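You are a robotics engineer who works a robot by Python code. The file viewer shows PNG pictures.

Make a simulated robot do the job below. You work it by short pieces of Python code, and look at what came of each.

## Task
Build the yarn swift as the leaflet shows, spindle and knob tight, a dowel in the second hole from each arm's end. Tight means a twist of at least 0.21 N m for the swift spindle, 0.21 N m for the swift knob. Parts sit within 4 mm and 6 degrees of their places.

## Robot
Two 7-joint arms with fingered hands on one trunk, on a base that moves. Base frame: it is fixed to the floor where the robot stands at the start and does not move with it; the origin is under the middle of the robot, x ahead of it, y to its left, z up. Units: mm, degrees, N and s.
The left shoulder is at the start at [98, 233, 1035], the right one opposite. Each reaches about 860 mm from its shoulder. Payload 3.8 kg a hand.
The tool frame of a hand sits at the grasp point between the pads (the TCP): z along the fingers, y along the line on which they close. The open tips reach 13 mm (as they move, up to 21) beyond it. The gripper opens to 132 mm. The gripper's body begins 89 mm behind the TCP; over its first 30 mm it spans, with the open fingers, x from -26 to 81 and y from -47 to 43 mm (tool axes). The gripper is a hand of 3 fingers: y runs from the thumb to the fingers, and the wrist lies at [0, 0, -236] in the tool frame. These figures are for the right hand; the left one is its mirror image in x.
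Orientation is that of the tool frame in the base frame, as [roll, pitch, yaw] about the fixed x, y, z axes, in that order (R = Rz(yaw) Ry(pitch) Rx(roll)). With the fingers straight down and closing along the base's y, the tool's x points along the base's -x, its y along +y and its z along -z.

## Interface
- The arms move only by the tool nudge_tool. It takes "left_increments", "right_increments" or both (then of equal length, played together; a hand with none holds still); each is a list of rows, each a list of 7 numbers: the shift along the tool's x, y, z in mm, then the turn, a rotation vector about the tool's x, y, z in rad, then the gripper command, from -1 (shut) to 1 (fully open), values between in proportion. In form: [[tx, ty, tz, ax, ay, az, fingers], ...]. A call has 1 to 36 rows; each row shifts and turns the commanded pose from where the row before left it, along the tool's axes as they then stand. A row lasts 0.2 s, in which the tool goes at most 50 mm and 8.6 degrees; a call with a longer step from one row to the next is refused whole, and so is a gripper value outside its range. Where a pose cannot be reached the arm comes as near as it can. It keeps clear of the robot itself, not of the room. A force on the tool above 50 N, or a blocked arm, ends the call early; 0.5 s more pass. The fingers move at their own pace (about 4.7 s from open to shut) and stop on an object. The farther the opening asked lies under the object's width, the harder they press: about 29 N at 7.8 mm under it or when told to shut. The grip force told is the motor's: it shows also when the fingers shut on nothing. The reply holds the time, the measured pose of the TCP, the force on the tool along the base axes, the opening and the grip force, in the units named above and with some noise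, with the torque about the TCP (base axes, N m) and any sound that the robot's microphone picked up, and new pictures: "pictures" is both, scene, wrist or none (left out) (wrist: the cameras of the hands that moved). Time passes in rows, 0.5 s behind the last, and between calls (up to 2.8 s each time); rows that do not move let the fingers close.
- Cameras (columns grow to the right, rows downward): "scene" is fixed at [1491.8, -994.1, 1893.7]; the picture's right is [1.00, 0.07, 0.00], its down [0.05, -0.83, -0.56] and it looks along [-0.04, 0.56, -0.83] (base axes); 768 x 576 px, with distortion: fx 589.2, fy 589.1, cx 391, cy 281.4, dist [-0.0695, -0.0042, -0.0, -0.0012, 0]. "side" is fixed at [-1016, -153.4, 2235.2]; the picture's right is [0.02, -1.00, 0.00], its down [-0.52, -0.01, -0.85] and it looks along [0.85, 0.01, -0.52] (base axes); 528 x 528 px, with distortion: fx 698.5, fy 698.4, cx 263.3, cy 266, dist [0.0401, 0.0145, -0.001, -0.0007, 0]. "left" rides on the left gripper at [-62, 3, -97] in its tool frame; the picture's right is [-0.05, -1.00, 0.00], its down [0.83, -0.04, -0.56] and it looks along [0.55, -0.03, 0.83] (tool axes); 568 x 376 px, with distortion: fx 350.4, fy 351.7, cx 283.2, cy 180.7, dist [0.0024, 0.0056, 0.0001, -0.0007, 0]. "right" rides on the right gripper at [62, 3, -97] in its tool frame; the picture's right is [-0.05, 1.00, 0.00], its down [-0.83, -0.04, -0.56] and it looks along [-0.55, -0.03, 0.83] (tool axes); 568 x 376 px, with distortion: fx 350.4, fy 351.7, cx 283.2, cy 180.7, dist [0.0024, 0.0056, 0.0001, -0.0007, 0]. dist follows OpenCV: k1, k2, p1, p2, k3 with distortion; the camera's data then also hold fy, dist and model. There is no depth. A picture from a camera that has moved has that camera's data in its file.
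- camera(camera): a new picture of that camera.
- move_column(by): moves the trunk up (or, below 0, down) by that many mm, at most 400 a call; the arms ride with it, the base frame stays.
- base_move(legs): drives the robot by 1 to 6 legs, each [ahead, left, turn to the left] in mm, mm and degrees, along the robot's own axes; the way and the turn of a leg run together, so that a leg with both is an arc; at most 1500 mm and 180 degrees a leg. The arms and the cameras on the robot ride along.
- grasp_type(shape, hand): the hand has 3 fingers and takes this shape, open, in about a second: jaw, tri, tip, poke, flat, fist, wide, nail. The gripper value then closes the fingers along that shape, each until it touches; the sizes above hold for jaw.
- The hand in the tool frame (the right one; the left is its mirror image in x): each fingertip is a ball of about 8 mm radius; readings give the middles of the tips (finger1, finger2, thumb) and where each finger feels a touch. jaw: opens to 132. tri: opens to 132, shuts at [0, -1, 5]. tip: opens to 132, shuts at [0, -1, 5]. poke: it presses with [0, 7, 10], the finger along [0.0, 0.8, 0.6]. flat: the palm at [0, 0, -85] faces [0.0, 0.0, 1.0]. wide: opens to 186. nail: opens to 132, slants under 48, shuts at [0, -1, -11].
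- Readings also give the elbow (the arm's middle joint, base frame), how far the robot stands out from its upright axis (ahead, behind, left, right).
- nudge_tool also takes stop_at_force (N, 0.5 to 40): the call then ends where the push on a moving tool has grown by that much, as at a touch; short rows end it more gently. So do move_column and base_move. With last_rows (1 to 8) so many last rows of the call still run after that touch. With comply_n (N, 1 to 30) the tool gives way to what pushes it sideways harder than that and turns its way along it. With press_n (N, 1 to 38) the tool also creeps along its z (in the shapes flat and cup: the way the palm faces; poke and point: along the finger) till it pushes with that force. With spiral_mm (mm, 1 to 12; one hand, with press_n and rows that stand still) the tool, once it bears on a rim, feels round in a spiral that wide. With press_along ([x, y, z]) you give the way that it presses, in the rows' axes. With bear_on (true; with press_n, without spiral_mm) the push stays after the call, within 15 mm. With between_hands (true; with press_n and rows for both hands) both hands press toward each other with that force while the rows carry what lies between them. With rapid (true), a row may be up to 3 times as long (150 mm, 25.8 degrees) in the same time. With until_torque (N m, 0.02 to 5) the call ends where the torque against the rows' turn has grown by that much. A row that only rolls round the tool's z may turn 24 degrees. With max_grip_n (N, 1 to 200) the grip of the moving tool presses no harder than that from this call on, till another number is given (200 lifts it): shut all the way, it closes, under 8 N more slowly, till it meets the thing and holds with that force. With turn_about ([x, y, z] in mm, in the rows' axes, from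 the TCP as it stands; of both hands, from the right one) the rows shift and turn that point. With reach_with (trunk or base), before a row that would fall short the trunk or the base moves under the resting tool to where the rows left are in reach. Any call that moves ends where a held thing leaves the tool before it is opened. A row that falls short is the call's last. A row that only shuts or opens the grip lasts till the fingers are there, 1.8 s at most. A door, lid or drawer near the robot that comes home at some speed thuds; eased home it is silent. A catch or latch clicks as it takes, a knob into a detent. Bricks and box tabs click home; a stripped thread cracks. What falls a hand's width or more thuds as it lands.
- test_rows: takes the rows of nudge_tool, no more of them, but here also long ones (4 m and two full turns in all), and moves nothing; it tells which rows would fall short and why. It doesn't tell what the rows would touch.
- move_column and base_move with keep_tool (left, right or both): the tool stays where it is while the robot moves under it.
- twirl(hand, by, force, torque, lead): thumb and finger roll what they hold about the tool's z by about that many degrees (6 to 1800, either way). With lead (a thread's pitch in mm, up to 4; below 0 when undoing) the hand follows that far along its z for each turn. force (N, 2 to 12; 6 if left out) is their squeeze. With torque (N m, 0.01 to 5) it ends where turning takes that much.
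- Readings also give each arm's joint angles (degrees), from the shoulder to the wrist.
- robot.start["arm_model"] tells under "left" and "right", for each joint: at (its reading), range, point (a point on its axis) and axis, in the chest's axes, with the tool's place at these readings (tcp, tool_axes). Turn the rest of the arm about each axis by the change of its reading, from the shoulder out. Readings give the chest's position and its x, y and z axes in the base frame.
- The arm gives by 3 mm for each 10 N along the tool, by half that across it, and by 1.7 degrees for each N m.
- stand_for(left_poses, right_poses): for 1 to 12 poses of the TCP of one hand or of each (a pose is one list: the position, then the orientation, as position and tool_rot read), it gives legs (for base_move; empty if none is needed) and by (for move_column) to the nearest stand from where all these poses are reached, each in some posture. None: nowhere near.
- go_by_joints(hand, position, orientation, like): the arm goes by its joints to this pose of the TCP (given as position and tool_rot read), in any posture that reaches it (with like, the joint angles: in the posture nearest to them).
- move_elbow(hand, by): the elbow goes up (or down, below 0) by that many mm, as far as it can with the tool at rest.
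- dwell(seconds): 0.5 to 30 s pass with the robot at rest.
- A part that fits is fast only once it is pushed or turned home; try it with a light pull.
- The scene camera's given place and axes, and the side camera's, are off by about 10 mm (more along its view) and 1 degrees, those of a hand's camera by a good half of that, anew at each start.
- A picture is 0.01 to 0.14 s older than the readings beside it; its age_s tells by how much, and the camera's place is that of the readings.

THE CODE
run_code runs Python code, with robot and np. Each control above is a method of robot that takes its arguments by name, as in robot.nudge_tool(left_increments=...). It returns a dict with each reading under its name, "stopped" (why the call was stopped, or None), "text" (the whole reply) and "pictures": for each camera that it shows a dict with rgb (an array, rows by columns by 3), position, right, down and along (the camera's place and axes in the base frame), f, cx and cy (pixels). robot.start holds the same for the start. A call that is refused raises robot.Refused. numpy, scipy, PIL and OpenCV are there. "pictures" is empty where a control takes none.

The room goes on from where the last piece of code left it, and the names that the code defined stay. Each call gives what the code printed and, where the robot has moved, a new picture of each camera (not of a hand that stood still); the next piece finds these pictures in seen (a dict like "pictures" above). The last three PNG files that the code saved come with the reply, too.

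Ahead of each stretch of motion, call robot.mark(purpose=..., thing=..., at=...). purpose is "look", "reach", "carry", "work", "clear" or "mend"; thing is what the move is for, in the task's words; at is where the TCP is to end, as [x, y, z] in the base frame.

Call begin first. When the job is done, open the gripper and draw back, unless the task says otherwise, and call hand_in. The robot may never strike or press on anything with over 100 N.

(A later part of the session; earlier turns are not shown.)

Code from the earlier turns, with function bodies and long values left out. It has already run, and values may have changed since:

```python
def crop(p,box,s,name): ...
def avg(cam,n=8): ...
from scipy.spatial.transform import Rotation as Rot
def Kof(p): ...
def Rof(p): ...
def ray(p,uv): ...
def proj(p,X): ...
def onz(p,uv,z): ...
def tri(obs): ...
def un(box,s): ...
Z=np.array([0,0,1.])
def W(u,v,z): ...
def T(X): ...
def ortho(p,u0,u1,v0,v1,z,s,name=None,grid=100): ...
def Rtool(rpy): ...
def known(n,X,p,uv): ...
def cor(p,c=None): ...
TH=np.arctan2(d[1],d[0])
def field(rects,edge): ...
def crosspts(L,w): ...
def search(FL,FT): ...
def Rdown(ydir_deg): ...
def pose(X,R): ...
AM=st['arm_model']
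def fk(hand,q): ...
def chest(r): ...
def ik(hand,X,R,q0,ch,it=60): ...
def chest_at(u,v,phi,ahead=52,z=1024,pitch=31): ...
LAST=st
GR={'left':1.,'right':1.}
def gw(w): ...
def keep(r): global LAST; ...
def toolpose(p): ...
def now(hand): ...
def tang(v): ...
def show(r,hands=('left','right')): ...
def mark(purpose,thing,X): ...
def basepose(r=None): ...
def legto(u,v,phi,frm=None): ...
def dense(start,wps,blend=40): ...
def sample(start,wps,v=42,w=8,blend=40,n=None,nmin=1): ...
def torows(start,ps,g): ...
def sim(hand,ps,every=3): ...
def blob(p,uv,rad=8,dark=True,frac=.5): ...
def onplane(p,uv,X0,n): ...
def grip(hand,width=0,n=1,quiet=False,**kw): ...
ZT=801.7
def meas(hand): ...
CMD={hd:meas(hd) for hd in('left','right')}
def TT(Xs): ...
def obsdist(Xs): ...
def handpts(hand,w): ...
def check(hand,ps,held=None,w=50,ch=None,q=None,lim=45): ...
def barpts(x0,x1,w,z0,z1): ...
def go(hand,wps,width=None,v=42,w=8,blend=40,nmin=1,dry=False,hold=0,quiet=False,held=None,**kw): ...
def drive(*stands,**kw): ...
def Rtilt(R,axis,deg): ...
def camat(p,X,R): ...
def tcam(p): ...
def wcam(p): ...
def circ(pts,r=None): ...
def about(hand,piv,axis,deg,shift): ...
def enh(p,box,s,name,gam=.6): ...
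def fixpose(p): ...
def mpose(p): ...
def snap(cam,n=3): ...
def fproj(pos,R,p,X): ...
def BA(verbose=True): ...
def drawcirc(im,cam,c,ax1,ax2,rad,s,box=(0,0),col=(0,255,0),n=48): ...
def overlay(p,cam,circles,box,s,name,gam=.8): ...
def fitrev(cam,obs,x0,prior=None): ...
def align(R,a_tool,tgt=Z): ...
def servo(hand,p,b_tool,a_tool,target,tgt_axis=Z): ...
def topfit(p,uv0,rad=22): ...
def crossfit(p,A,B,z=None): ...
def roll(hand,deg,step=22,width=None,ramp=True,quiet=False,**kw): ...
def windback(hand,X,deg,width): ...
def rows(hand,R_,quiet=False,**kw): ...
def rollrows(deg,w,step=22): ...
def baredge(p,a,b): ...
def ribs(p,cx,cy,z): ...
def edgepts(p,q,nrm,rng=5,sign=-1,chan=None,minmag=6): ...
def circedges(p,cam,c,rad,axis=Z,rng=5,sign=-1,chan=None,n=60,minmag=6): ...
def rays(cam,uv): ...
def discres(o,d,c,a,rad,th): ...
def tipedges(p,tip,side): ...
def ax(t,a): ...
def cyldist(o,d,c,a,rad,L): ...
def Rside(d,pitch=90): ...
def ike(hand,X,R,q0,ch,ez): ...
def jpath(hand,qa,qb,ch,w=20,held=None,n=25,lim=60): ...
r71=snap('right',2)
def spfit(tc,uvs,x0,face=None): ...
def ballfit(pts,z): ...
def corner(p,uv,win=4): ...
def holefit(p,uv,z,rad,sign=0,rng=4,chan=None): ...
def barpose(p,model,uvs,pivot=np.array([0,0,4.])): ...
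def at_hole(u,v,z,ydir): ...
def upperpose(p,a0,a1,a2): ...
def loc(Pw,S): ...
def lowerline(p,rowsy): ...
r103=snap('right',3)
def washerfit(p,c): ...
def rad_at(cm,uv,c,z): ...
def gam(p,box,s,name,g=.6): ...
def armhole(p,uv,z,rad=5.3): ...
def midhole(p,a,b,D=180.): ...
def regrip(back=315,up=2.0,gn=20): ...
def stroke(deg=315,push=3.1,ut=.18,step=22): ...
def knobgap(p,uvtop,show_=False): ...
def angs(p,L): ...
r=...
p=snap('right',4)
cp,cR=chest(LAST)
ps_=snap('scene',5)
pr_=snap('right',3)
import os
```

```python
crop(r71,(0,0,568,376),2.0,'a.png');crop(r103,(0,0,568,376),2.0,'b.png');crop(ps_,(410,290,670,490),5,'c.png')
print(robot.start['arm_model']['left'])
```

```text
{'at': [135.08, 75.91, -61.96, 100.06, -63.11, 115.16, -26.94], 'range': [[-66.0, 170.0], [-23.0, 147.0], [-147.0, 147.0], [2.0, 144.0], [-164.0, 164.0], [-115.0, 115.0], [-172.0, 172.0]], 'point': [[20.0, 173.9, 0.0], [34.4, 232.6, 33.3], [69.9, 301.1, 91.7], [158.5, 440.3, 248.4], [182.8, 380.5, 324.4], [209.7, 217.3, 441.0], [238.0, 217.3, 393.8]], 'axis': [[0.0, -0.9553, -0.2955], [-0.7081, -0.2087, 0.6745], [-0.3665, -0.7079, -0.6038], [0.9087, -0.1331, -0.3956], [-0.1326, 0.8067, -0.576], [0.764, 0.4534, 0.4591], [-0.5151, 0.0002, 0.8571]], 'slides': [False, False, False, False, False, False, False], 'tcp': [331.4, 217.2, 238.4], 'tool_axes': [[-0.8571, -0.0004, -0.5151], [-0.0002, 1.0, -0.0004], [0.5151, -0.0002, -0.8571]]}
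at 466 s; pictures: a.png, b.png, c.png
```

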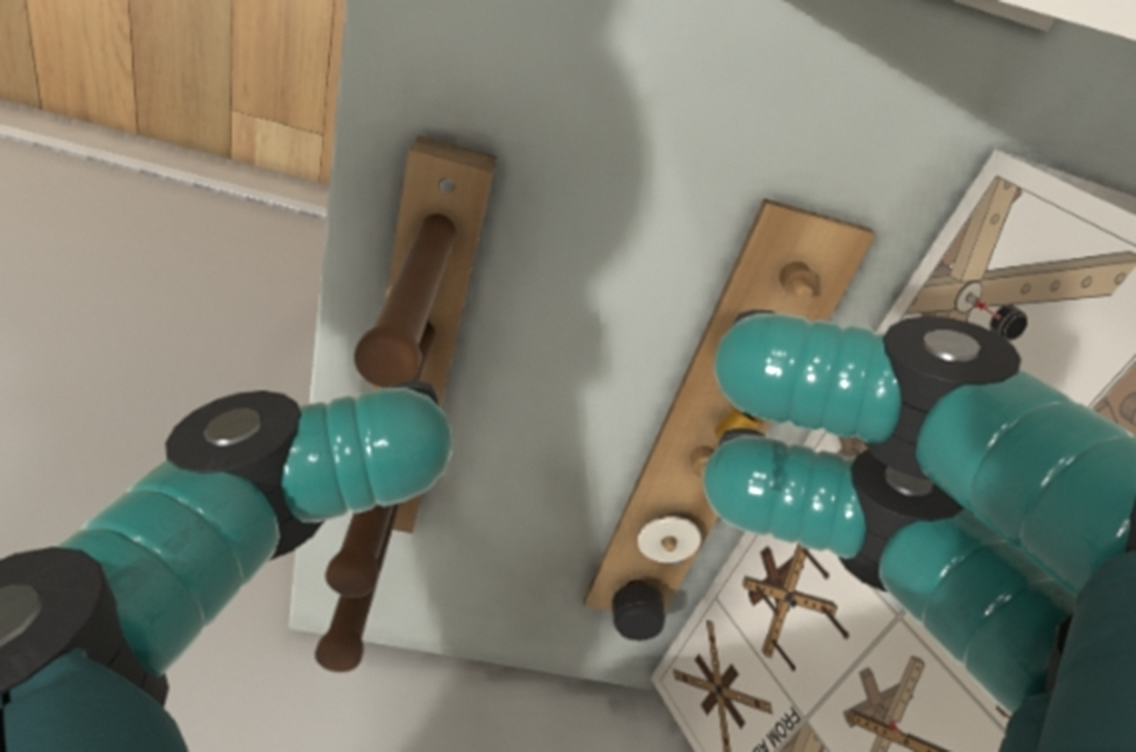

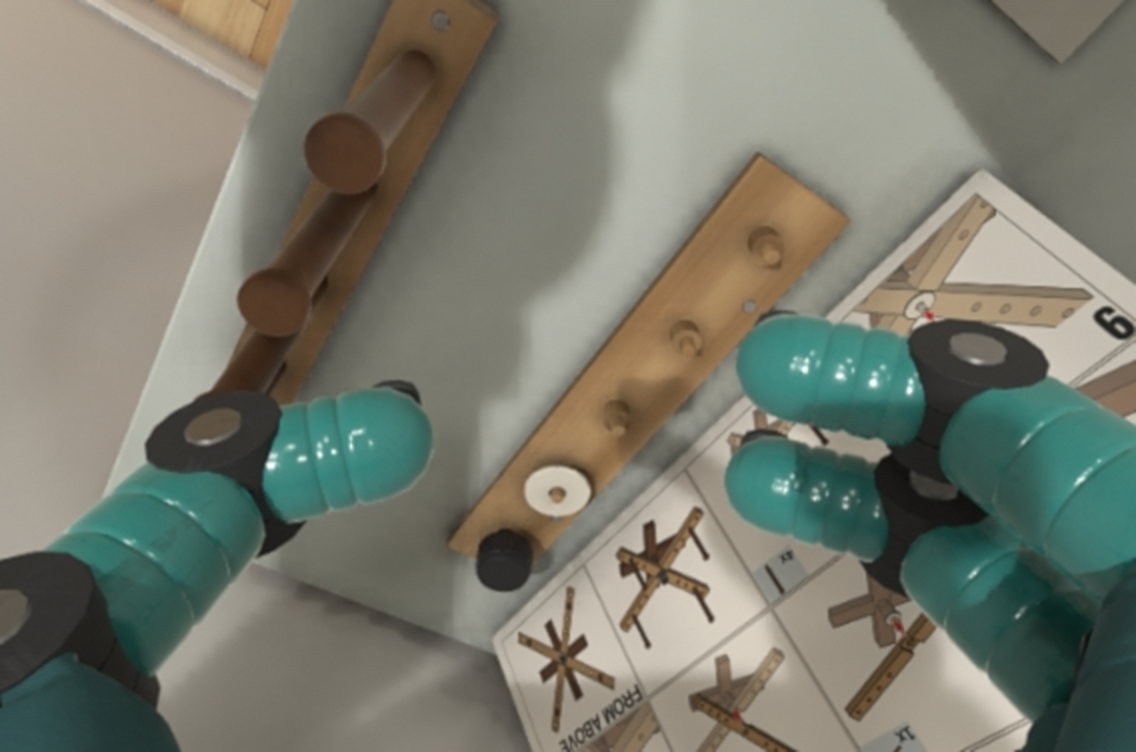

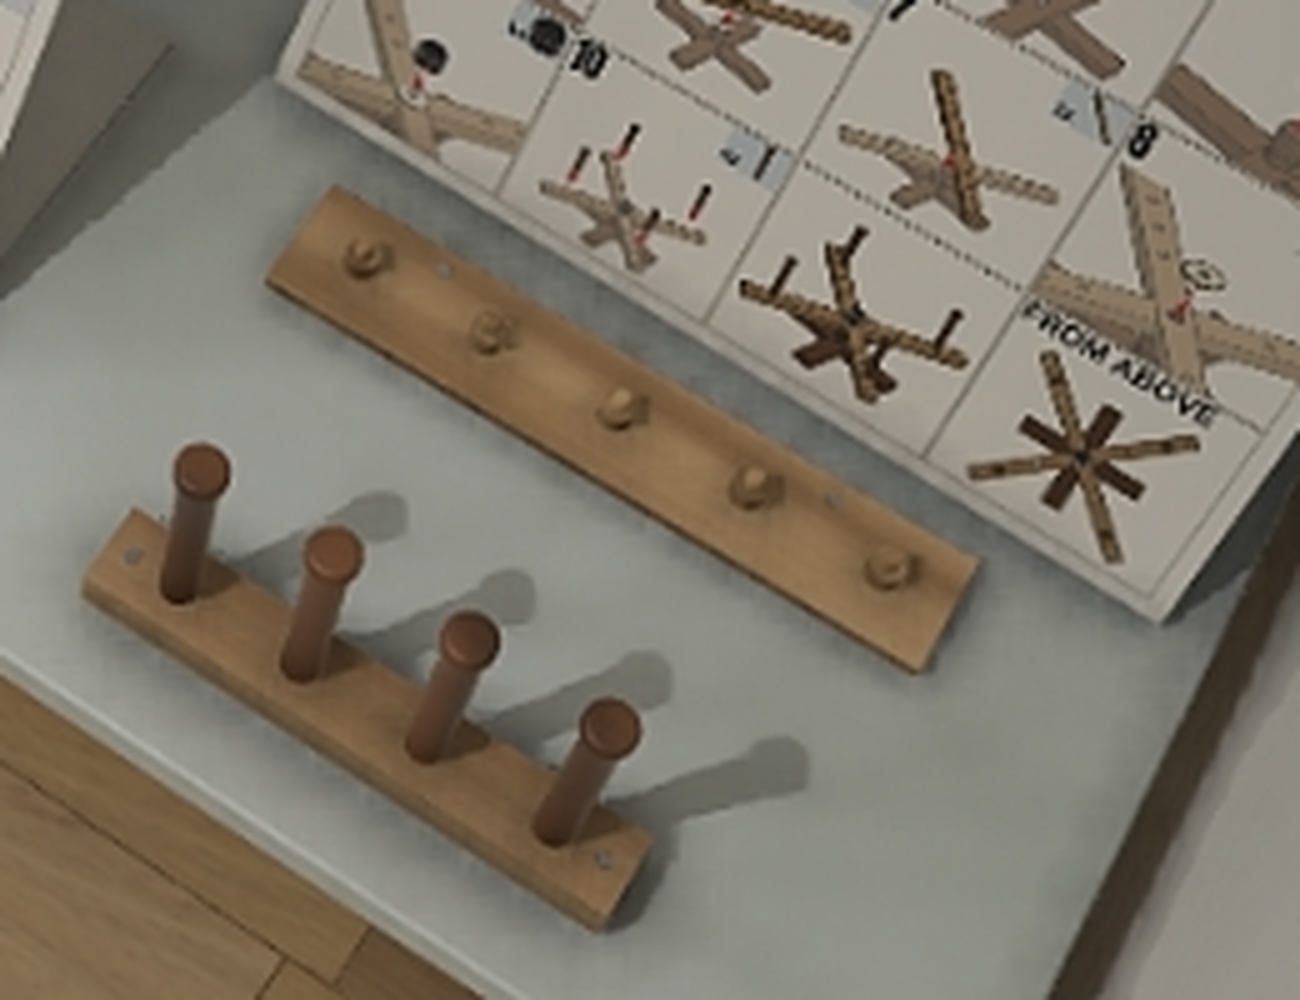

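```python
def plan2(wl,wr,v=42,w=8,blend=40,start=None,nmin=1):
    start=start or CMD;WP={'left':wl,'right':wr}
    n=max(len(sample(start[hd],WP[hd],v,w,blend,nmin=nmin)) for hd in WP)
    return {hd:sample(start[hd],WP[hd],v,w,blend,n=n) for hd in WP}
def go2(wl,wr,width=None,v=42,w=8,blend=40,dry=False,hold=0,held=None,nmin=1,quiet=False,**kw):
    PS=plan2(wl,wr,v,w,blend,nmin=nmin);RW={}
    for hd in PS:
        PS[hd]+=[PS[hd][-1]]*hold
        RW[hd+'_increments']=torows(CMD[hd],PS[hd],GR[hd] if width is None else gw(width))
    if dry:
        for hd,wp in (('left',wl),('right',wr)): check(hd,sample(CMD[hd],wp,15,3,blend),held,width or LAST[hd+'_width'])
        print(len(PS['left']),'min tcp gap',min(np.linalg.norm(a[0]-b[0]) for a,b in zip(PS['left'],PS['right'])).round(),robot.test_rows(**RW)['text'].split('\n')[0]);return
    assert len(PS['left'])<=36
    r=keep(robot.nudge_tool(**RW,**kw))
    for hd in PS:
        if width is not None: GR[hd]=gw(width)
        CMD[hd]=meas(hd) if (r['stopped'] or 'press_n' in kw or 'comply_n' in kw) else PS[hd][-1]
    if not quiet:
        show(r)
        for hd in PS: print('   ',hd,'target',T(PS[hd][-1][0]),'meas',T(meas(hd)[0]))
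    return r
def rel(X,R,stand):
    "pose X,R at stand -> the same pose relative to the robot at its present stand"
    Xb,hd_=basepose();Q=Rot.from_euler('z',hd_-(stand[2]+np.degrees(TH)),degrees=True).as_matrix()
    return Xb+Q@(X-W(stand[0],stand[1],0)),Q@R
print(LAST['text'])
print(basepose())
for stand in [(1180,-220,75),(1200,-250,75),(1230,-240,65),(1250,-235,55),(1230,-280,90)]:
    print('STAND',stand)
    ch=chest_at(*stand)
    for ul,ur in [(1455,1565),(1510,1620)]:
        RW={}
        for hd,u0,mid in (('left',ul,230),('right',ur,350)):
            a=rel(W(u0,53,1020),Rdown(270),stand);b=rel(W(u0,53,880),Rdown(270),stand)
            m=((CMD[hd][0]+a[0])/2,Rdown(mid))
            ps=sample(CMD[hd],[m,a,b],15,3,0)
            q=LAST[hd+'_joint angles'];els=[]
            for X,R in ps:
                q,e,pts=ik(hd,X,R,q,chest(LAST))
            check(hd,[(W(u0,53,z),Rdown(270)) for z in (880,920,960,1000,960,920,880)],None,30,ch,q,lim=70)
            RW[hd+'_increments']=torows(CMD[hd],sample(CMD[hd],[m,a,b],n=30,blend=0),gw(30))
        print('   ',robot.test_rows(**RW)['text'][:400])
```

```text
ingertips: [[11.3, 28.3, 4.6], [-12.3, 28.1, 4.7], [0.0, -29.3, 3.8]]
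right_joint angles: [120.2, 24.5, -65.8, 63.5, 93.1, -101.6, 88.7]
right_elbow: [904.2, 27.9, 1170.0]
right joints allow a turn about the tool's z of: [80.0, -260.0]
trunk travel left (down, up): [-406.0, 76.0]
robot x, y, heading: [527.0, -204.9, 57.9]
stands out: [608.0, 280.0, 573.0, 302.0]
chest position: [546.6, -176.2, 1106.3]
chest axes: [[0.4832, 0.7826, -0.3924], [-0.8509, 0.5254, 0.0001], [0.2062, 0.3339, 0.9198]]
(array([ 527. , -204.9,    0. ]), 57.9)
STAND (1180, -220, 75)
ikerr 0.1 q [144.  12. -81.  86. -70.  83. 118.] elbow [1180.1  168.  1140.9] [((2, 6), ('hand', 'dowels')), ((41, 0), ('arm', 'leafB')), ((44, 6), ('hand', 'dowrack'))]
ikerr 140.3 q [ 170.   95. -147.  109.  130.  -79.  172.] elbow [1723.4 -147.1 1167.5] [((2, 0), ('hand', 'dowels')), ((40, 6), ('arm', 'wallR')), ((44, 6), ('hand', 'dowrack'))]
    right hand would fall short: row 18, 19, 20, 21, 22, 23, 24, 25, 27, 28, 30 (row 18: joint 1, 7 at its end (1 is at the shoulder); short by 16.0 mm and 5.0 degrees; another posture of the arm reaches the last pose; with reach_with the robot looks for a place from which the rows are in reach)
left fingertips at the last pose, as now bent (base frame): [[849.0, -53.0, 876.0], [872.0, -61.0, 876.0], 
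ikerr 0.1 q [145.   2. -81.  68. -69.  86. 111.] elbow [1221.7  131.4 1127.8] [((2, 0), ('hand', 'dowels')), ((44, 6), ('hand', 'dowrack')), ((62, 6), ('arm', 'leafB'))]
ikerr 101.2 q [ 170.  112. -137.  110.  116.  -89.  172.] elbow [1744.  -213.6 1106.4] [((2, 0), ('hand', 'dowels')), ((19, 6), ('arm', 'wallR')), ((44, 6), ('hand', 'dowrack'))]
    left hand would fall short: row 23, 24 (row 23: the arm would meet the other arm; short by 16.0 mm and 3.0 degrees; the last pose is in reach with the trunk moved by 50.0 mm; with reach_with the robot looks for a place from which the rows are in reach)
right hand would fall short: row 18, 19, 20, 21, 22, 23, 24, 25, 27, 28, 30 (row 18: joint 1, 7 at its end (1 is at the shoulder); short by 4.0 mm 
STAND (1200, -250, 75)
ikerr 0.1 q [141.  17. -80.  89. -72.  85. 116.] elbow [1176.   159.  1134.6] [((2, 6), ('hand', 'dowels')), ((43, 0), ('arm', 'leafB')), ((44, 6), ('hand', 'dowrack'))]
ikerr 130.4 q [ 170.   88. -147.  108.  134.  -74.  172.] elbow [1727.1 -150.3 1191.1] [((2, 0), ('hand', 'dowels')), ((36, 6), ('arm', 'wallR')), ((44, 6), ('hand', 'dowrack'))]
    left hand would fall short: row 23 (row 23: the arm would meet the other arm; short by 5.0 mm and 1.0 degrees; the last pose is in reach with the trunk moved by 50.0 mm; with reach_with the robot looks for a place from which the rows are in reach)
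right hand would fall short: row 18, 19, 20, 21, 22, 23, 24, 25, 27, 28, 30 (row 18: joint 1, 7 at its end (1 is at the shoulder); short by 7.0 mm and 2
ikerr 0.2 q [142.   7. -81.  72. -71.  86. 110.] elbow [1220.2  126.2 1125.1] [((2, 0), ('hand', 'dowels')), ((44, 6), ('hand', 'dowrack')), ((65, 0), ('arm', 'leafB'))]
ikerr 114.9 q [ 170.   94. -147.  104.  128.  -79.  172.] elbow [1740.6 -172.  1172.2] [((2, 0), ('hand', 'dowels')), ((22, 0), ('arm', 'wallR')), ((44, 6), ('hand', 'dowrack'))]
    left hand would fall short: row 22, 23 (row 22: the arm would meet the other arm; short by 7.0 mm and 1.0 degrees; the last pose is in reach with the trunk moved by 50.0 mm; with reach_with the robot looks for a place from which the rows are in reach)
right hand would fall short: row 19, 20, 21, 22, 23, 24, 25, 27, 28, 30 (row 19: joint 1, 7 at its end (1 is at the shoulder); short by 16.0 mm and 
STAND (1230, -240, 65)
ikerr 0.2 q [138.  32. -80. 107. -72.  84. 129.] elbow [1206.4  217.7 1138.6] [((2, 6), ('hand', 'dowels')), ((16, 0), ('arm', 'leafB')), ((44, 6), ('hand', 'dowrack'))]
ikerr 116.3 q [ 170.   65. -147.  109.  148.  -62.  172.] elbow [1698.7 -137.2 1251.3] [((2, 0), ('hand', 'dowels')), ((44, 6), ('hand', 'dowrack')), ((64, 0), ('arm', 'wallR'))]
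    right hand would fall short: row 20, 21, 22, 23, 24, 27, 29 (row 20: joint 1, 7 at its end (1 is at the shoulder); short by 14.0 mm and 6.0 degrees; another posture of the arm reaches the last pose; with reach_with the robot looks for a place from which the rows are in reach)
left fingertips at the last pose, as now bent (base frame): [[771.0, 27.0, 876.0], [795.0, 23.0, 876.0], [791.0, 92.0, 877.
ikerr 0.2 q [139.  24. -81.  93. -73.  85. 124.] elbow [1246.9  194.2 1132.1] [((2, 0), ('hand', 'dowels')), ((18, 0), ('arm', 'leafB')), ((44, 6), ('hand', 'dowrack'))]
ikerr 100.2 q [ 170.   73. -147.  107.  140.  -66.  172.] elbow [1728.8 -171.9 1232.8] [((2, 0), ('hand', 'dowels')), ((34, 6), ('arm', 'wallR')), ((44, 6), ('hand', 'dowrack'))]
    right hand would fall short: row 20, 21, 22, 23, 24, 25, 27, 29 (row 20: joint 1, 7 at its end (1 is at the shoulder); short by 5.0 mm and 2.0 degrees; another posture of the arm reaches the last pose; with reach_with the robot looks for a place from which the rows are in reach)
left fingertips at the last pose, as now bent (base frame): [[825.0, 20.0, 876.0], [849.0, 16.0, 876.0], [846.0, 85.0, 8
STAND (1250, -235, 55)
ikerr 0.2 q [135.  46. -79. 121. -72.  84. 139.] elbow [1240.2  259.9 1137.9] [((2, 6), ('hand', 'dowels')), ((4, 0), ('arm', 'leafB')), ((44, 6), ('hand', 'dowrack'))]
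ikerr 110.1 q [ 170.   44. -147.  106.  160.  -54.  172.] elbow [1654.  -129.9 1273.7] [((2, 0), ('hand', 'dowels')), ((44, 6), ('hand', 'dowrack'))]
    right hand would fall short: row 21, 22, 23, 24 (row 21: joint 1, 7 at its end (1 is at the shoulder); short by 11.0 mm and 5.0 degrees; another posture of the arm reaches the last pose; with reach_with the robot looks for a place from which the rows are in reach)
left fingertips at the last pose, as now bent (base frame): [[707.0, 59.0, 875.0], [731.0, 60.0, 875.0], [716.0, 127.0, 876.0]]
right f
ikerr 0.3 q [136.  38. -80. 109. -73.  85. 135.] elbow [1278.6  241.6 1132.5] [((2, 0), ('hand', 'dowels')), ((3, 0), ('arm', 'leafB')), ((44, 6), ('hand', 'dowrack'))]
ikerr 88.5 q [ 170.   52. -147.  104.  152.  -57.  172.] elbow [1685.3 -160.4 1268.9] [((2, 0), ('hand', 'dowels')), ((44, 6), ('hand', 'dowrack'))]
    right hand would fall short: row 22, 23, 24, 27, 29 (row 22: joint 1, 7 at its end (1 is at the shoulder); short by 11.0 mm and 4.0 degrees; another posture of the arm reaches the last pose; with reach_with the robot looks for a place from which the rows are in reach)
left fingertips at the last pose, as now bent (base frame): [[762.0, 62.0, 875.0], [786.0, 62.0, 875.0], [771.0, 130.0, 876.0]]
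rig
STAND (1230, -280, 90)
ikerr 0.1 q [144.   6. -80.  78. -71.  85. 101.] elbow [1157.8   83.4 1130.4] [((2, 6), ('hand', 'dowels')), ((44, 6), ('hand', 'dowrack'))]
ikerr 76.7 q [ 43. 147. -33. 127. 151. -53. 172.] elbow [1671.1 -178.  1265.1] [((2, 0), ('hand', 'dowels')), ((44, 6), ('hand', 'dowrack'))]
    left hand would fall short: row 22, 23 (row 22: the arm would meet the other arm; short by 13.0 mm and 2.0 degrees; the last pose is in reach with the trunk moved by 50.0 mm; with reach_with the robot looks for a place from which the rows are in reach)
right hand would fall short: row 16, 17, 18, 19, 20, 21, 22, 23, 24, 25, 27, 28, 30 (row 16: joint 1, 7 at its end (1 is at the shoulder); short by
ikerr 0.1 q [146.  -5. -79.  59. -70.  87.  94.] elbow [1211.    47.3 1119.5] [((2, 0), ('hand', 'dowels')), ((44, 6), ('hand', 'dowrack'))]
ikerr 55.2 q [ 47. 147. -39. 124. 146. -56. 172.] elbow [1675.2 -188.9 1262.4] [((2, 0), ('hand', 'dowels')), ((44, 6), ('hand', 'dowrack'))]
    left hand would fall short: row 22, 23, 24 (row 22: the arm would meet the other arm; short by 17.0 mm and 2.0 degrees; the last pose is in reach with the trunk moved by 50.0 mm; with reach_with the robot looks for a place from which the rows are in reach)
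right hand would fall short: row 16, 17, 18, 19, 20, 21, 22, 23, 24, 25, 27, 28, 30 (row 16: joint 1, 7 at its end (1 is at the shoulder); shor
at 466 s; pictures: scene, side
```

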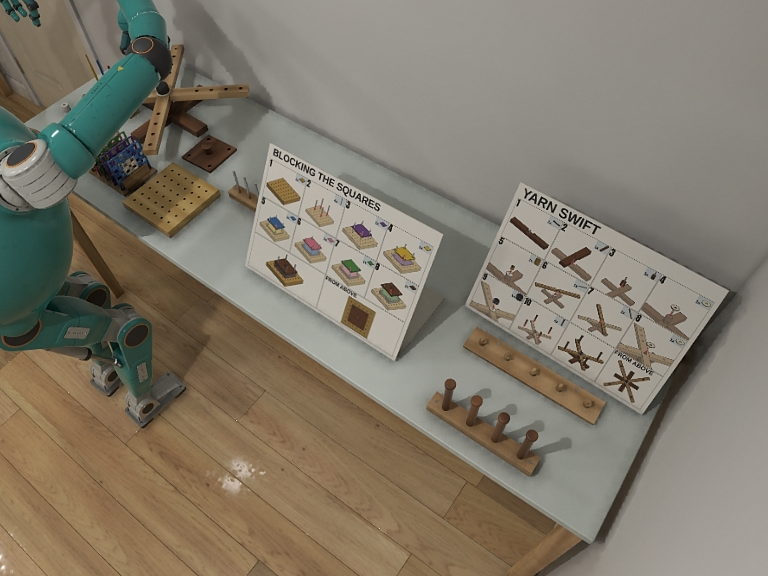

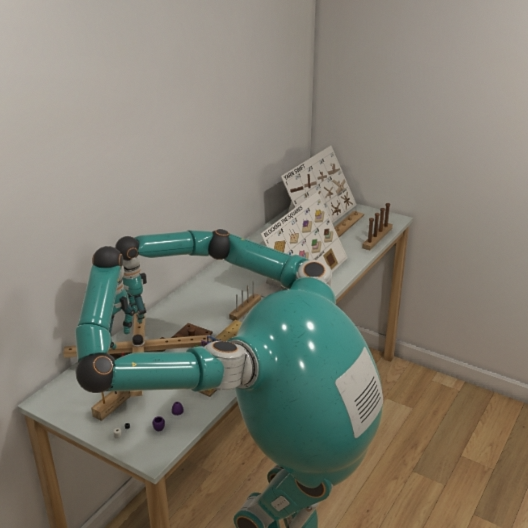

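```python
def ptcheck(hd,seq,q):
    for stand,wps in seq:
        ch=chest_at(*stand);cp,cR=ch;p_,Rr,_,_=fk(hd,q)
        q=check(hd,sample((cR@p_+cp,cR@Rr),wps,15,3,0),None,30,ch,q,lim=70)
    return q
SITE=(350,-196,90)
for stand in [(1200,-250,80),(1220,-280,90),(1240,-270,85)]:
    print('STAND',stand)
    for hd,(u1,u2),mid,(h1,y1),(h2,y2) in (('left',(1455,1510),230,((220,238),222),((225,468),316)),('right',(1565,1620),165,((475,462),222),((470,232),316))):
        print(hd)
        a=rel(W(u1,53,1020),Rdown(265),stand);m=((CMD[hd][0]+a[0])/2,Rdown(mid))
        ptcheck(hd,[((398.2,-195.6,89),[m,a]),(stand,[(W(u1,53,880),Rdown(265))]),(stand,[(W(u1,53,1030),Rdown(265))]),(SITE,[(W(*h1,940),Rdown(y1))]),(stand,[(W(u2,53,1020),Rdown(275)),(W(u2,53,880),Rdown(275))]),(SITE,[(W(*h2,1030),Rdown(y2)),(W(*h2,940),Rdown(y2))])],LAST[hd+'_joint angles'])
```

```text
STAND (1200, -250, 80)
left
ikerr 0.3 q [157.  14. -76.  71. -58.  96.  99.] elbow [ 306.9  142.1 1211.5] [((67, 0), ('hand', 'needles'))]
ikerr 0.3 q [146.  12. -84.  84. -67.  81. 105.] elbow [1168.3  130.2 1151.9] [((2, 11), ('hand', 'dowels')), ((43, 11), ('hand', 'dowrack'))]
ikerr 0.2 q [158.  14. -75.  69. -57.  97.  98.] elbow [1163.2   94.3 1215.3] [((2, 3), ('hand', 'dowels')), ((49, 0), ('hand', 'dowrack'))]
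ikerr 0.3 q [128.  68. -69. 116. -69.  98.  31.] elbow [ -63.   155.5 1126. ] [((25, 25), ('hand', 'needles')), ((51, 16), ('hand', 'squares'))]
ikerr 0.2 q [148.   1. -85.  66. -65.  83. 108.] elbow [1214.8   95.2 1138. ] [((-26, 0), ('hand', 'leafB')), ((1, 37), ('hand', 'dowels')), ((32, 3), ('arm', 'leafB')), ((43, 37), ('hand', 'dowrack'))]
ikerr 0.3 q [137.  41. -92.  47. -69.  96.  80.] elbow [  82.5  208.3 1135.7] [((31, 35), ('hand', 'wall')), ((40, 8), ('hand', 'squares')), ((40, 41), ('arm', 'wall')), ((42, 0), ('hand', 'board')), ((51, 18), ('hand', 'hub'))]
right
ikerr 0.1 q [ 111.   99.  -37.  121.  124. -115. -124.] elbow [ 926.4    6.6 1117.2] [((-8, 1), ('hand', 'hub')), ((63, 43), ('arm', 'leafB'))]
ikerr 0.2 q [  93.  108.  -46.  136.  111.  -89. -129.] elbow [1760.2 -173.6 1110.5] [((1, 11), ('hand', 'dowels')), ((3, 11), ('arm', 'wallR')), ((43, 11), ('hand', 'dowrack'))]
ikerr 0.3 q [ 117.  100.  -43.  120.  125. -115. -125.] elbow [1751.2 -133.7 1125. ] [((1, 3), ('hand', 'dowels')), ((3, 0), ('arm', 'wallR')), ((49, 0), ('hand', 'dowrack'))]
ikerr 0.2 q [ 127.   41.  -66.   50.   90. -106.  -94.] elbow [ 627.5  217.7 1094.8] [((37, 25), ('hand', 'wall')), ((46, 25), ('arm', 'wall'))]
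ikerr 0.3 q [  99.  116.  -58.  130.  110.  -86. -153.] elbow [1755.4 -213.5 1126.5] [((-13, 1), ('hand', 'leafY')), ((1, 36), ('hand', 'dowels')), ((7, 28), ('arm', 'wallR')), ((43, 36), ('hand', 'dowrack'))]
ikerr 0.3 q [ 119.   63.  -55.  116.  108. -106. -142.] elbow [ 749.9  175.2 1087.3] [((31, 0), ('hand', 'rods')), ((37, 26), ('hand', 'squares')), ((44, 0), ('hand', 'board')), ((52, 0), ('hand', 'rodrack'))]
STAND (1220, -280, 90)
left
ikerr 0.3 q [158.   6. -75.  60. -59.  97.  87.] elbow [ 344.9  122.4 1202.6] [((67, 0), ('hand', 'needles'))]
ikerr 0.3 q [147.   5. -83.  75. -67.  83.  94.] elbow [1157.8   72.4 1143.1] [((2, 11), ('hand', 'dowels')), ((43, 11), ('hand', 'dowrack'))]
ikerr 0.3 q [159.   6. -74.  59. -58.  99.  86.] elbow [1162.6   33.2 1206.2] [((2, 3), ('hand', 'dowels')), ((49, 0), ('hand', 'dowrack'))]
ikerr 0.2 q [129.  68. -69. 116. -69.  98.  31.] elbow [ -63.1  155.3 1126.6] [((25, 27), ('hand', 'needles')), ((48, 18), ('hand', 'squares'))]
ikerr 0.2 q [149.  -7. -83.  55. -65.  86.  97.] elbow [1211.8   34.  1126.9] [((-12, 2), ('hand', 'leafB')), ((1, 40), ('hand', 'dowels')), ((43, 40), ('hand', 'dowrack'))]
ikerr 0.3 q [137.  41. -93.  47. -69.  96.  80.] elbow [  82.6  208.2 1136.1] [((31, 38), ('hand', 'wall')), ((40, 44), ('arm', 'wall')), ((42, 0), ('hand', 'board')), ((46, 11), ('hand', 'squares')), ((57, 21), ('hand', 'hub'))]
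right
ikerr 0.2 q [ 104.  113.  -34.  123.  128. -111. -125.] elbow [ 938.1  -64.6 1133. ] [((-8, 1), ('hand', 'hub')), ((62, 37), ('arm', 'leafB'))]
ikerr 0.3 q [  93.  121.  -51.  138.  114.  -82. -130.] elbow [1756.  -175.6 1143.7] [((1, 11), ('hand', 'dowels')), ((5, 0), ('arm', 'wallR')), ((43, 11), ('hand', 'dowrack'))]
ikerr 0.1 q [ 105.  111.  -32.  122.  128. -113. -124.] elbow [1757.  -132.6 1131.4] [((1, 3), ('hand', 'dowels')), ((5, 8), ('arm', 'wallR')), ((49, 0), ('hand', 'dowrack'))]
ikerr 0.2 q [ 125.   40.  -62.   50.   87. -108.  -94.] elbow [ 626.1  219.1 1088.2] [((37, 28), ('hand', 'wall')), ((46, 28), ('arm', 'wall'))]
ikerr 0.1 q [  98.  128.  -63.  133.  113.  -81. -153.] elbow [1752.1 -213.3 1149.6] [((-13, 2), ('hand', 'leafY')), ((1, 39), ('hand', 'dowels')), ((5, 27), ('arm', 'wallR')), ((43, 39), ('hand', 'dowrack')), ((68, 6), ('hand', 'leafB'))]
ikerr 0.2 q [ 118.   63.  -54.  116.  108. -106. -142.] elbow [ 748.9  176.7 1083.4] [((37, 29), ('hand', 'squares')), ((45, 2), ('hand', 'rods')), ((59, 1), ('hand', 'board')), ((70, 0), ('hand', 'leafB'))]
STAND (1240, -270, 85)
left
ikerr 0.3 q [156.  16. -75.  75. -58.  96.  95.] elbow [ 294.4  148.6 1211.9] [((67, 0), ('hand', 'needles'))]
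ikerr 0.3 q [145.  14. -84.  87. -68.  81. 102.] elbow [1164.1  112.7 1151.5] [((2, 11), ('hand', 'dowels')), ((43, 11), ('hand', 'dowrack'))]
ikerr 0.2 q [157.  16. -75.  73. -58.  97.  95.] elbow [1161.2   77.3 1215.8] [((2, 3), ('hand', 'dowels')), ((49, 0), ('hand', 'dowrack'))]
ikerr 0.2 q [128.  68. -68. 116. -69.  98.  31.] elbow [ -63.  156. 1125.] [((25, 24), ('hand', 'needles')), ((51, 15), ('hand', 'squares'))]
ikerr 0.2 q [147.   4. -84.  71. -66.  83. 106.] elbow [1213.6   83.3 1141.3] [((-18, 1), ('hand', 'leafB')), ((1, 36), ('hand', 'dowels')), ((43, 36), ('hand', 'dowrack')), ((66, 4), ('arm', 'leafB'))]
ikerr 0.3 q [137.  41. -92.  47. -69.  96.  80.] elbow [  82.4  208.4 1135.3] [((29, 8), ('hand', 'squares')), ((31, 35), ('hand', 'wall')), ((40, 41), ('arm', 'wall')), ((42, 0), ('hand', 'board')), ((49, 18), ('hand', 'hub'))]
right
ikerr 0.2 q [ 110.   98.  -35.  124.  126. -115. -115.] elbow [ 924.9   11.1 1116.3] [((-8, 1), ('hand', 'hub')), ((63, 44), ('arm', 'leafB'))]
ikerr 0.3 q [  92.  107.  -44.  138.  111.  -89. -121.] elbow [1791.3 -142.4 1109.2] [((-28, 11), ('arm', 'wallR')), ((1, 11), ('hand', 'dowels')), ((43, 11), ('hand', 'dowrack'))]
ikerr 0.3 q [ 117.   99.  -40.  122.  127. -115. -116.] elbow [1777.9 -101.8 1124.3] [((-28, 0), ('arm', 'wallR')), ((1, 3), ('hand', 'dowels')), ((49, 0), ('hand', 'dowrack'))]
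ikerr 0.2 q [ 126.   41.  -65.   50.   89. -106.  -94.] elbow [ 627.1  218.2 1092.7] [((37, 25), ('hand', 'wall')), ((46, 25), ('arm', 'wall'))]
ikerr 0.3 q [  97.  117.  -56.  134.  111.  -85. -145.] elbow [1788.6 -193.6 1131. ] [((-26, 27), ('arm', 'wallR')), ((-12, 1), ('hand', 'leafY')), ((1, 36), ('hand', 'dowels')), ((43, 36), ('hand', 'dowrack'))]
ikerr 0.3 q [ 118.   63.  -54.  116.  108. -106. -142.] elbow [ 748.9  176.6 1083.5] [((37, 26), ('hand', 'squares')), ((43, 0), ('hand', 'board')), ((46, 0), ('hand', 'rods')), ((61, 0), ('hand', 'rodrack'))]
at 466 s; pictures: none, as the robot has not moved
```

```python
def margin(hd,X,R,q,ch,name):
    q,e,pts=ik(hd,X,R,q,ch)
    Xs=np.vstack([np.linspace(pts[1],pts[3],10),np.linspace(pts[3],pts[5],10)]);rad=np.r_[np.full(10,50),np.linspace(52,38,10)]
    return (obsdist(Xs)[name]-rad).min(),q,e
res=[]
for phi in (50,55,60,65,70,75,80,85,90):
  for u0 in (1140,1160,1180,1200,1220,1240,1260):
    for v0 in (-210,-240,-270,-300,-330):
        ch=chest_at(u0,v0,phi)
        L=[margin('left',W(u1,53,z),Rdown(265),[146,12,-84,84,-67,81,105],ch,'leafB') for u1 in (1455,1510) for z in (880,1030)]
        Rr=[margin('right',W(u1,53,z),Rdown(265),[100,105,-46,130,115,-95,-129],ch,'wallR') for u1 in (1565,1620) for z in (880,1030)]
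        res.append((round(min(min(a[0] for a in L),min(a[0] for a in Rr))),u0,v0,phi,round(min(a[0] for a in L)),round(min(a[0] for a in Rr)),'q4min',round(min(a[1][3] for a in L)),'q2min',round(min(a[1][1] for a in L)),'rq4max',round(max(a[1][3] for a in Rr)),round(max(a[2] for a in L+Rr),1)))
for phi in (50,55,60,65,70,75,80,85,90):
    for x in sorted([r for r in res if r[3]==phi and r[7]>55],reverse=True)[:4]: print(x)
```

```text
(57, 1140, -330, 50, 57, 105, 'q4min', 63, 'q2min', 34, 'rq4max', 84, np.float64(0.0))
(54, 1160, -330, 50, 54, 87, 'q4min', 70, 'q2min', 38, 'rq4max', 86, np.float64(0.0))
(52, 1180, -330, 50, 52, 69, 'q4min', 76, 'q2min', 42, 'rq4max', 88, np.float64(0.1))
(50, 1200, -330, 50, 50, 52, 'q4min', 82, 'q2min', 45, 'rq4max', 90, np.float64(0.2))
(63, 1160, -330, 55, 63, 71, 'q4min', 62, 'q2min', 30, 'rq4max', 92, np.float64(0.3))
(54, 1140, -300, 55, 54, 76, 'q4min', 58, 'q2min', 25, 'rq4max', 98, np.float64(0.2))
(53, 1180, -330, 55, 60, 53, 'q4min', 69, 'q2min', 34, 'rq4max', 94, np.float64(0.3))
(52, 1160, -300, 55, 52, 58, 'q4min', 66, 'q2min', 29, 'rq4max', 100, np.float64(0.1))
(47, 1160, -300, 60, 60, 47, 'q4min', 58, 'q2min', 21, 'rq4max', 105, np.float64(0.2))
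(42, 1140, -210, 60, 42, 49, 'q4min', 57, 'q2min', 13, 'rq4max', 122, np.float64(0.1))
(41, 1180, -330, 60, 69, 41, 'q4min', 61, 'q2min', 26, 'rq4max', 100, np.float64(0.2))
(38, 1160, -270, 60, 50, 38, 'q4min', 61, 'q2min', 20, 'rq4max', 112, np.float64(0.3))
(29, 1160, -210, 65, 45, 29, 'q4min', 58, 'q2min', 11, 'rq4max', 128, np.float64(0.1))
(29, 1160, -240, 65, 49, 29, 'q4min', 56, 'q2min', 12, 'rq4max', 122, np.float64(0.2))
(21, 1180, -300, 65, 67, 21, 'q4min', 57, 'q2min', 18, 'rq4max', 112, np.float64(0.3))
(14, 1200, -330, 65, 77, 14, 'q4min', 60, 'q2min', 23, 'rq4max', 107, np.float64(0.3))
(11, 1180, -210, 70, 48, 11, 'q4min', 59, 'q2min', 8, 'rq4max', 134, np.float64(0.2))
(11, 1180, -240, 70, 55, 11, 'q4min', 56, 'q2min', 10, 'rq4max', 128, np.float64(0.2))
(-2, 1200, -300, 70, 74, -2, 'q4min', 57, 'q2min', 15, 'rq4max', 118, np.float64(0.0))
(-7, 1200, -270, 70, 62, -7, 'q4min', 61, 'q2min', 15, 'rq4max', 124, np.float64(0.2))
(-3, 1200, -210, 75, 53, -3, 'q4min', 60, 'q2min', 6, 'rq4max', 139, np.float64(0.2))
(-4, 1200, -240, 75, 61, -4, 'q4min', 57, 'q2min', 7, 'rq4max', 134, np.float64(0.2))
(-21, 1220, -300, 75, 83, -21, 'q4min', 56, 'q2min', 13, 'rq4max', 124, np.float64(0.3))
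(-24, 1220, -210, 75, 53, -24, 'q4min', 67, 'q2min', 9, 'rq4max', 141, np.float64(0.1))
(-13, 1220, -210, 80, 58, -13, 'q4min', 61, 'q2min', 4, 'rq4max', 144, np.float64(0.3))
(-17, 1220, -240, 80, 68, -17, 'q4min', 58, 'q2min', 5, 'rq4max', 139, np.float64(0.2))
(-36, 1240, -240, 80, 65, -36, 'q4min', 65, 'q2min', 9, 'rq4max', 140, np.float64(0.3))
(-37, 1240, -300, 80, 93, -37, 'q4min', 56, 'q2min', 10, 'rq4max', 129, np.float64(0.1))
(-24, 1240, -210, 85, 65, -24, 'q4min', 63, 'q2min', 2, 'rq4max', 144, np.float64(8.2))
(-27, 1240, -240, 85, 76, -27, 'q4min', 59, 'q2min', 3, 'rq4max', 144, np.float64(0.1))
(-47, 1260, -270, 85, 87, -47, 'q4min', 62, 'q2min', 8, 'rq4max', 140, np.float64(0.1))
(-49, 1260, -210, 85, 63, -49, 'q4min', 70, 'q2min', 6, 'rq4max', 144, np.float64(0.5))
(-15, 1240, -210, 90, 75, -15, 'q4min', 57, 'q2min', -3, 'rq4max', 144, np.float64(20.9))
(-33, 1260, -240, 90, 85, -33, 'q4min', 60, 'q2min', 1, 'rq4max', 144, np.float64(6.0))
(-35, 1260, -210, 90, 72, -35, 'q4min', 64, 'q2min', 1, 'rq4max', 144, np.float64(24.6))
at 466 s; pictures: none, as the robot has not moved
```

```python
RACK=(1160,-300,55)
def arcstands(a,b,n=25):
    a=np.array(a,float);b=np.array(b,float);t=np.radians(b[2]-a[2]);d=complex(*(b[:2]-a[:2]));out=[]
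    for s in np.linspace(0,1,n):
        z=d*s if abs(t)<1e-4 else d*(np.exp(1j*t*s)-1)/(np.exp(1j*t)-1)
        out.append((a[0]+z.real,a[1]+z.imag,a[2]+s*(b[2]-a[2])))
    return out
def curstand():
    Xb,hd_=basepose();return (*T(Xb)[:2],hd_-np.degrees(TH))
def sweep(poses,qs,stands,held=None,w=30,lim=90):
    S=[];a=curstand();s0=a
    for b in stands: S+=arcstands(a,b);a=b
    ch=chest(LAST)
    for hd,(X,R) in poses.items():
        q,e,pts=ik(hd,X,R,qs[hd],ch);hp=handpts(hd,w);best={}
        G={'hand':(X+hp[:,:3]@R.T,hp[:,3]),'arm':(np.vstack([np.linspace(pts[1],pts[3],10),np.linspace(pts[3],pts[5],10)]),np.r_[np.full(10,50),np.linspace(52,38,10)])}
        if held is not None: G['held']=(X+held[:,:3]@R.T,held[:,3])
        for i,s in enumerate(S):
            Q=Rot.from_euler('z',s[2]-s0[2],degrees=True).as_matrix()
            for g,(Xs,rad) in G.items():
                for n,d in obsdist(W(s[0],s[1],0)+(Xs-W(s0[0],s0[1],0))@Q.T).items():
                    m=(d-rad).min()
                    if m<best.get((g,n),(lim,0))[0]: best[(g,n)]=(round(float(m)),i)
        print(hd,'e %.1f'%e,sorted([(v,k) for k,v in best.items()]))
    print('base v max',round(max(s[1] for s in S)))
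YL,YR=265,260
aL=rel(W(1455,53,985),Rdown(YL),RACK);aR=rel(W(1565,53,985),Rdown(YR),RACK)
print(T(aL[0]),tang(aL[1][:,1]),T(aR[0]),tang(aR[1][:,1]))
wl=[((CMD['left'][0]+aL[0])/2,Rdown(242)),aL];wr=[((CMD['right'][0]+aR[0])/2,Rdown(180)),aR]
go2(wl,wr,width=34,dry=True,w=8.4)
qs={hd:check(hd,sample(CMD[hd],wp,15,3)) for hd,wp in (('left',wl),('right',wr))}
sweep({'left':aL,'right':aR},qs,[(480,-300,55),RACK])
sweep({'left':aL,'right':aR},qs,[(560,-320,55),RACK])
RW={}
for hd,wp,u1 in (('left',wl,1455),('right',wr,1565)):
    b=(wp[-1][0]-105*Z,wp[-1][1]);c=(wp[-1][0]+45*Z,wp[-1][1])
    ps=sample(CMD[hd],wp,n=20)+sample(wp[-1],[b],n=5)+sample(b,[c],n=6)
    RW[hd+'_increments']=torows(CMD[hd],ps,gw(34))
    print(check(hd,sample(wp[-1],[b,c],15,3,0),q=qs[hd],lim=-100).round())
print(robot.test_rows(**RW)['text'])
```

```text
[445.3 262.1 985. ] -60.98782708958923 [536.5 323.6 985. ] -65.98782708958923
ikerr 0.1 q [125.  36. -76.  91. -75.  91. 112.] elbow [ 153.4  199.1 1206.1] []
ikerr 0.1 q [ 106.   54.  -56.   95.   94. -106. -140.] elbow [ 780.3  171.6 1138.2] []
29 min tcp gap 110.0 every row is in reach
ikerr 0.1 q [125.  36. -76.  91. -75.  91. 112.] elbow [ 153.4  199.1 1206.1] []
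ikerr 0.1 q [ 106.   54.  -56.   95.   94. -106. -140.] elbow [ 780.3  171.6 1138.2] []
left e 0.0 [((43, 49), ('hand', 'dowels')), ((79, 39), ('hand', 'leafB')), ((80, 3), ('hand', 'squares'))]
right e 0.0 [((43, 49), ('hand', 'dowels')), ((53, 20), ('hand', 'leafB')), ((76, 12), ('hand', 'rods')), ((81, 49), ('arm', 'wallR')), ((86, 2), ('arm', 'leafB'))]
base v max -196
left e 0.0 [((43, 49), ('hand', 'dowels')), ((82, 2), ('hand', 'squares')), ((84, 43), ('hand', 'leafB'))]
right e 0.0 [((19, 18), ('hand', 'leafB')), ((43, 49), ('hand', 'dowels')), ((76, 9), ('hand', 'rods')), ((81, 49), ('arm', 'wallR')), ((82, 2), ('arm', 'leafB'))]
base v max -196
ikerr 0.3 q [129.  36. -74.  88. -71.  96. 111.] elbow [ 157.   192.4 1228.3] []
[129.  36. -74.  88. -71.  96. 111.]
ikerr 0.3 q [ 110.   54.  -55.   91.   97. -110. -141.] elbow [ 772.4  172.7 1161.2] []
[ 110.   54.  -55.   91.   97. -110. -141.]
every row is in reach
left fingertips at the last pose, as now bent (base frame): [[791.0, 130.0, 1025.0], [815.0, 128.0, 1025.0], [805.0, 196.0, 1026.0]]
right fingertips at the last pose, as now bent (base frame): [[920.0, 137.0, 1019.0], [896.0, 140.0, 1018.0], [916.0, 195.0, 1019.0]]
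at 466 s; pictures: scene, side
```

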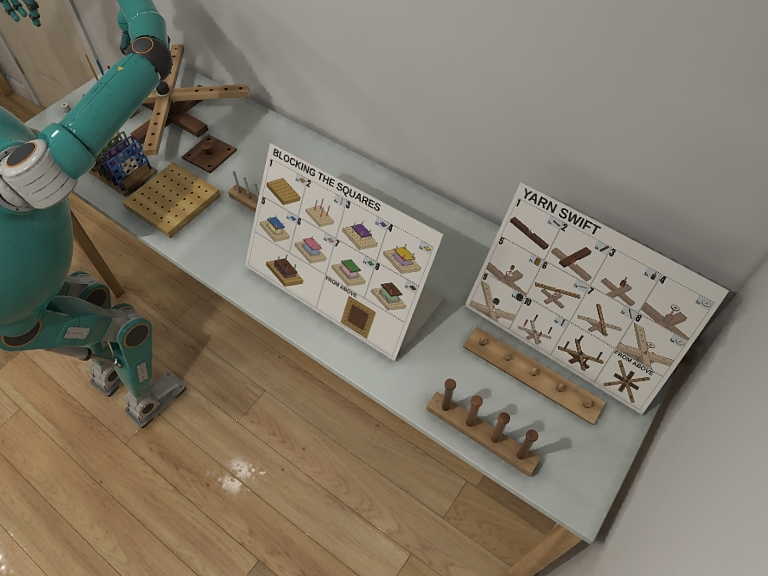

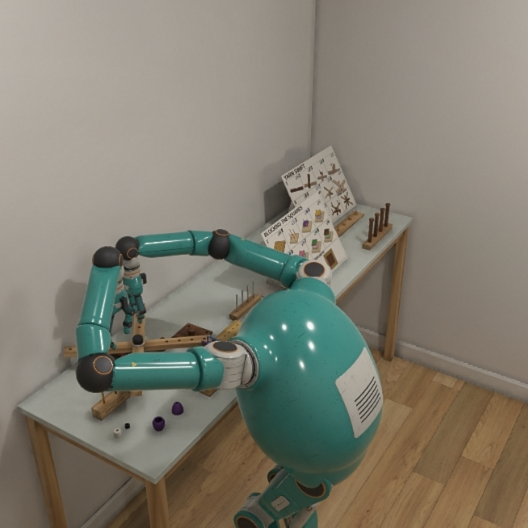

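```python
mark('reach','dowels',W(1510,53,880))
r=go2(wl,wr,width=36,w=8.4)
sweep({hd:meas(hd) for hd in CMD},{hd:LAST[hd+'_joint angles'] for hd in CMD},[(455,-305,55),RACK])
print(r['text'][:300])
```

```text
t 472.0 stopped: None
  left T [444.4 262.9 985.8] cam [442.4 261.  985.2] ydir -61.2 tilt 0.2 F [-0.7  0.5  0.2] Q [0.01, -0.02, 0.01] w 34.8 gf 0.1 
     q [126.4, 36.0, -78.3, 90.3, -73.4, 90.3, 111.3] elbow [ 155.5  195.1 1214.2] tips [[-11.9, 26.1, 4.8], [12.2, 25.1, 4.4], [0.1, -26.8, 3.2]]
  right T [536.6 320.9 978.7] cam [536.2 321.5 978. ] ydir -66.6 tilt 0.6 F [-0.9  0.1  0.6] Q [0.01, 0.02, 0.01] w 35.4 gf 0.0 
     q [108.8, 56.2, -63.0, 94.7, 97.5, -101.2, -140.0] elbow [ 784.   168.3 1154.9] tips [[12.3, 26.3, 4.5], [-12.2, 26.1, 5.1], [0.1, -26.9, 3.7]]
  base [ 398.2 -195.5] phi 89.0 chest [ 400.2 -161.1 1106.8] [-406.0, 76.0]
   {"left joints allow a turn about the tool's z of": [280.0, -60.0], "right joints allow a turn about the tool's z of": [310.0, -30.0]}
    left target [445.3 262.1 985. ] meas [443.4 262.  985.5]
    right target [536.5 323.6 985. ] meas [536.4 321.2 978.3]
left e 0.0 [((44, 49), ('hand', 'dowels')), ((78, 4), ('hand', 'squares')), ((79, 44), ('hand', 'leafB'))]
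right e 0.0 [((37, 49), ('hand', 'dowels')), ((70, 21), ('hand', 'leafB')), ((71, 13), ('hand', 'rods')), ((80, 49), ('arm', 'wallR'))]
base v max -195
t: 472.0
left_position: [803.4, 163.8, 985.8]
left_tool_rot: [179.9, 0.2, -2.3]
left_wrist_force: [-0.3, 0.8, 0.2]
left_torque: [0.0, -0.02, 0.01]
left_width: 34.8
left_grip_force: 0.1
left_shape: jaw
left_fingertips: [[-11.9, 26.1, 4.8], [12.2, 25.1, 4.4], [0.1, -26.8, 3.2]]
left_joint angles: [126
at 472 s; pictures: scene, right, left, side
```

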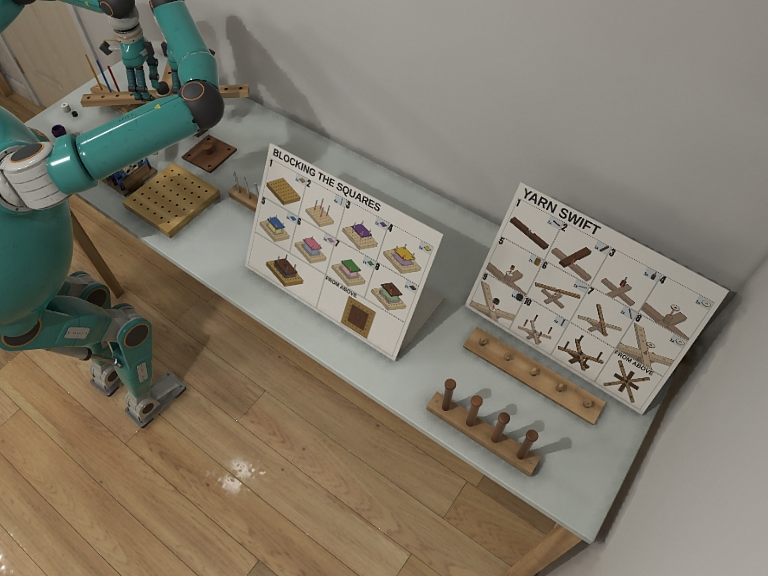

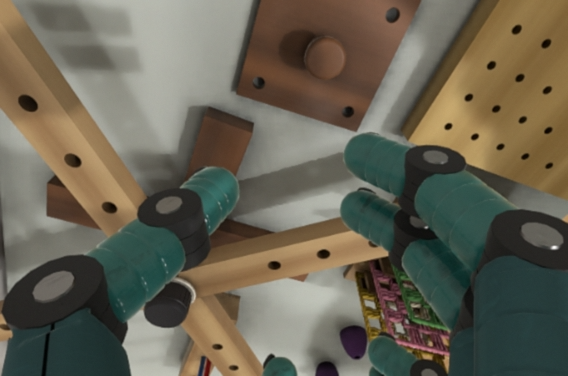

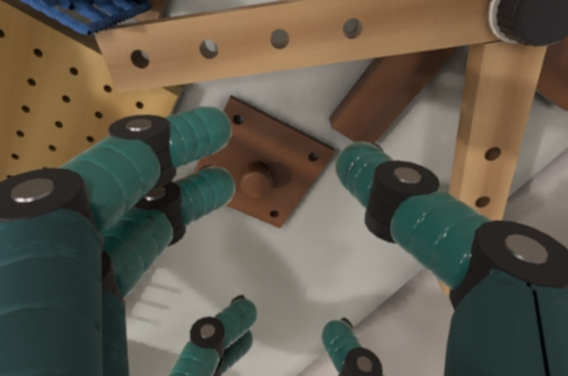

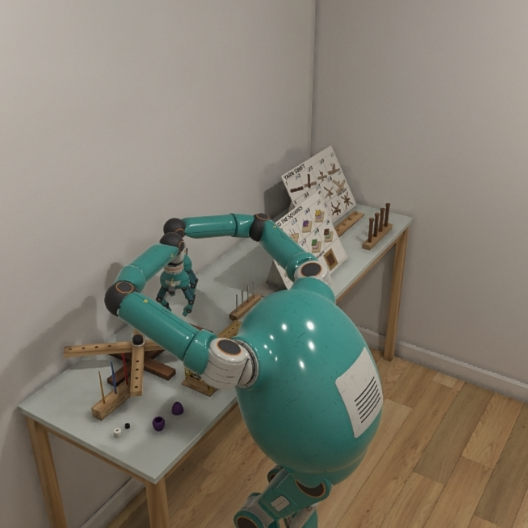

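```python
l130=snap('left');r130=snap('right')
r=drive((455,-305,55),RACK)
l131=snap('left',4);r131=snap('right',4)
crop(l131,(0,0,568,376),2.5,'a.png');crop(r131,(0,0,568,376),2.5,'b.png')
```

```text
t 479.2 stopped: None
  left T [1450.8   62.7  985.5] cam [1448.7   62.9  987.5] ydir -95.1 tilt 0.1 F [-0.2 -0.   0.3] Q [-0.04, 0.02, 0.03] w 34.8 gf 0.0 
     q [126.4, 36.0, -78.2, 90.5, -73.4, 90.3, 111.3] elbow [1171.2  170.7 1210.6] tips [[-11.9, 26.1, 4.8], [12.2, 25.1, 4.4], [0.1, -26.8, 3.2]]
  right T [1558.6   62.4  978.8] cam [1560.6   61.4  978.6] ydir -100.5 tilt 0.6 F [-0.6 -0.4  0.1] Q [-0.03, 0.01, -0.01] w 35.5 gf 0.1 
     q [108.9, 56.2, -63.0, 94.6, 97.5, -101.3, -139.9] elbow [1677.2 -203.  1154.7] tips [[12.3, 26.3, 4.5], [-12.2, 26.1, 5.1], [0.1, -26.9, 3.7]]
  base [1157.8 -290.9] phi 55.4 chest [1174.2 -264.8 1107.7] [-406.0, 76.0]
at 479 s; pictures: scene, right, left, side, a.png, b.png
```

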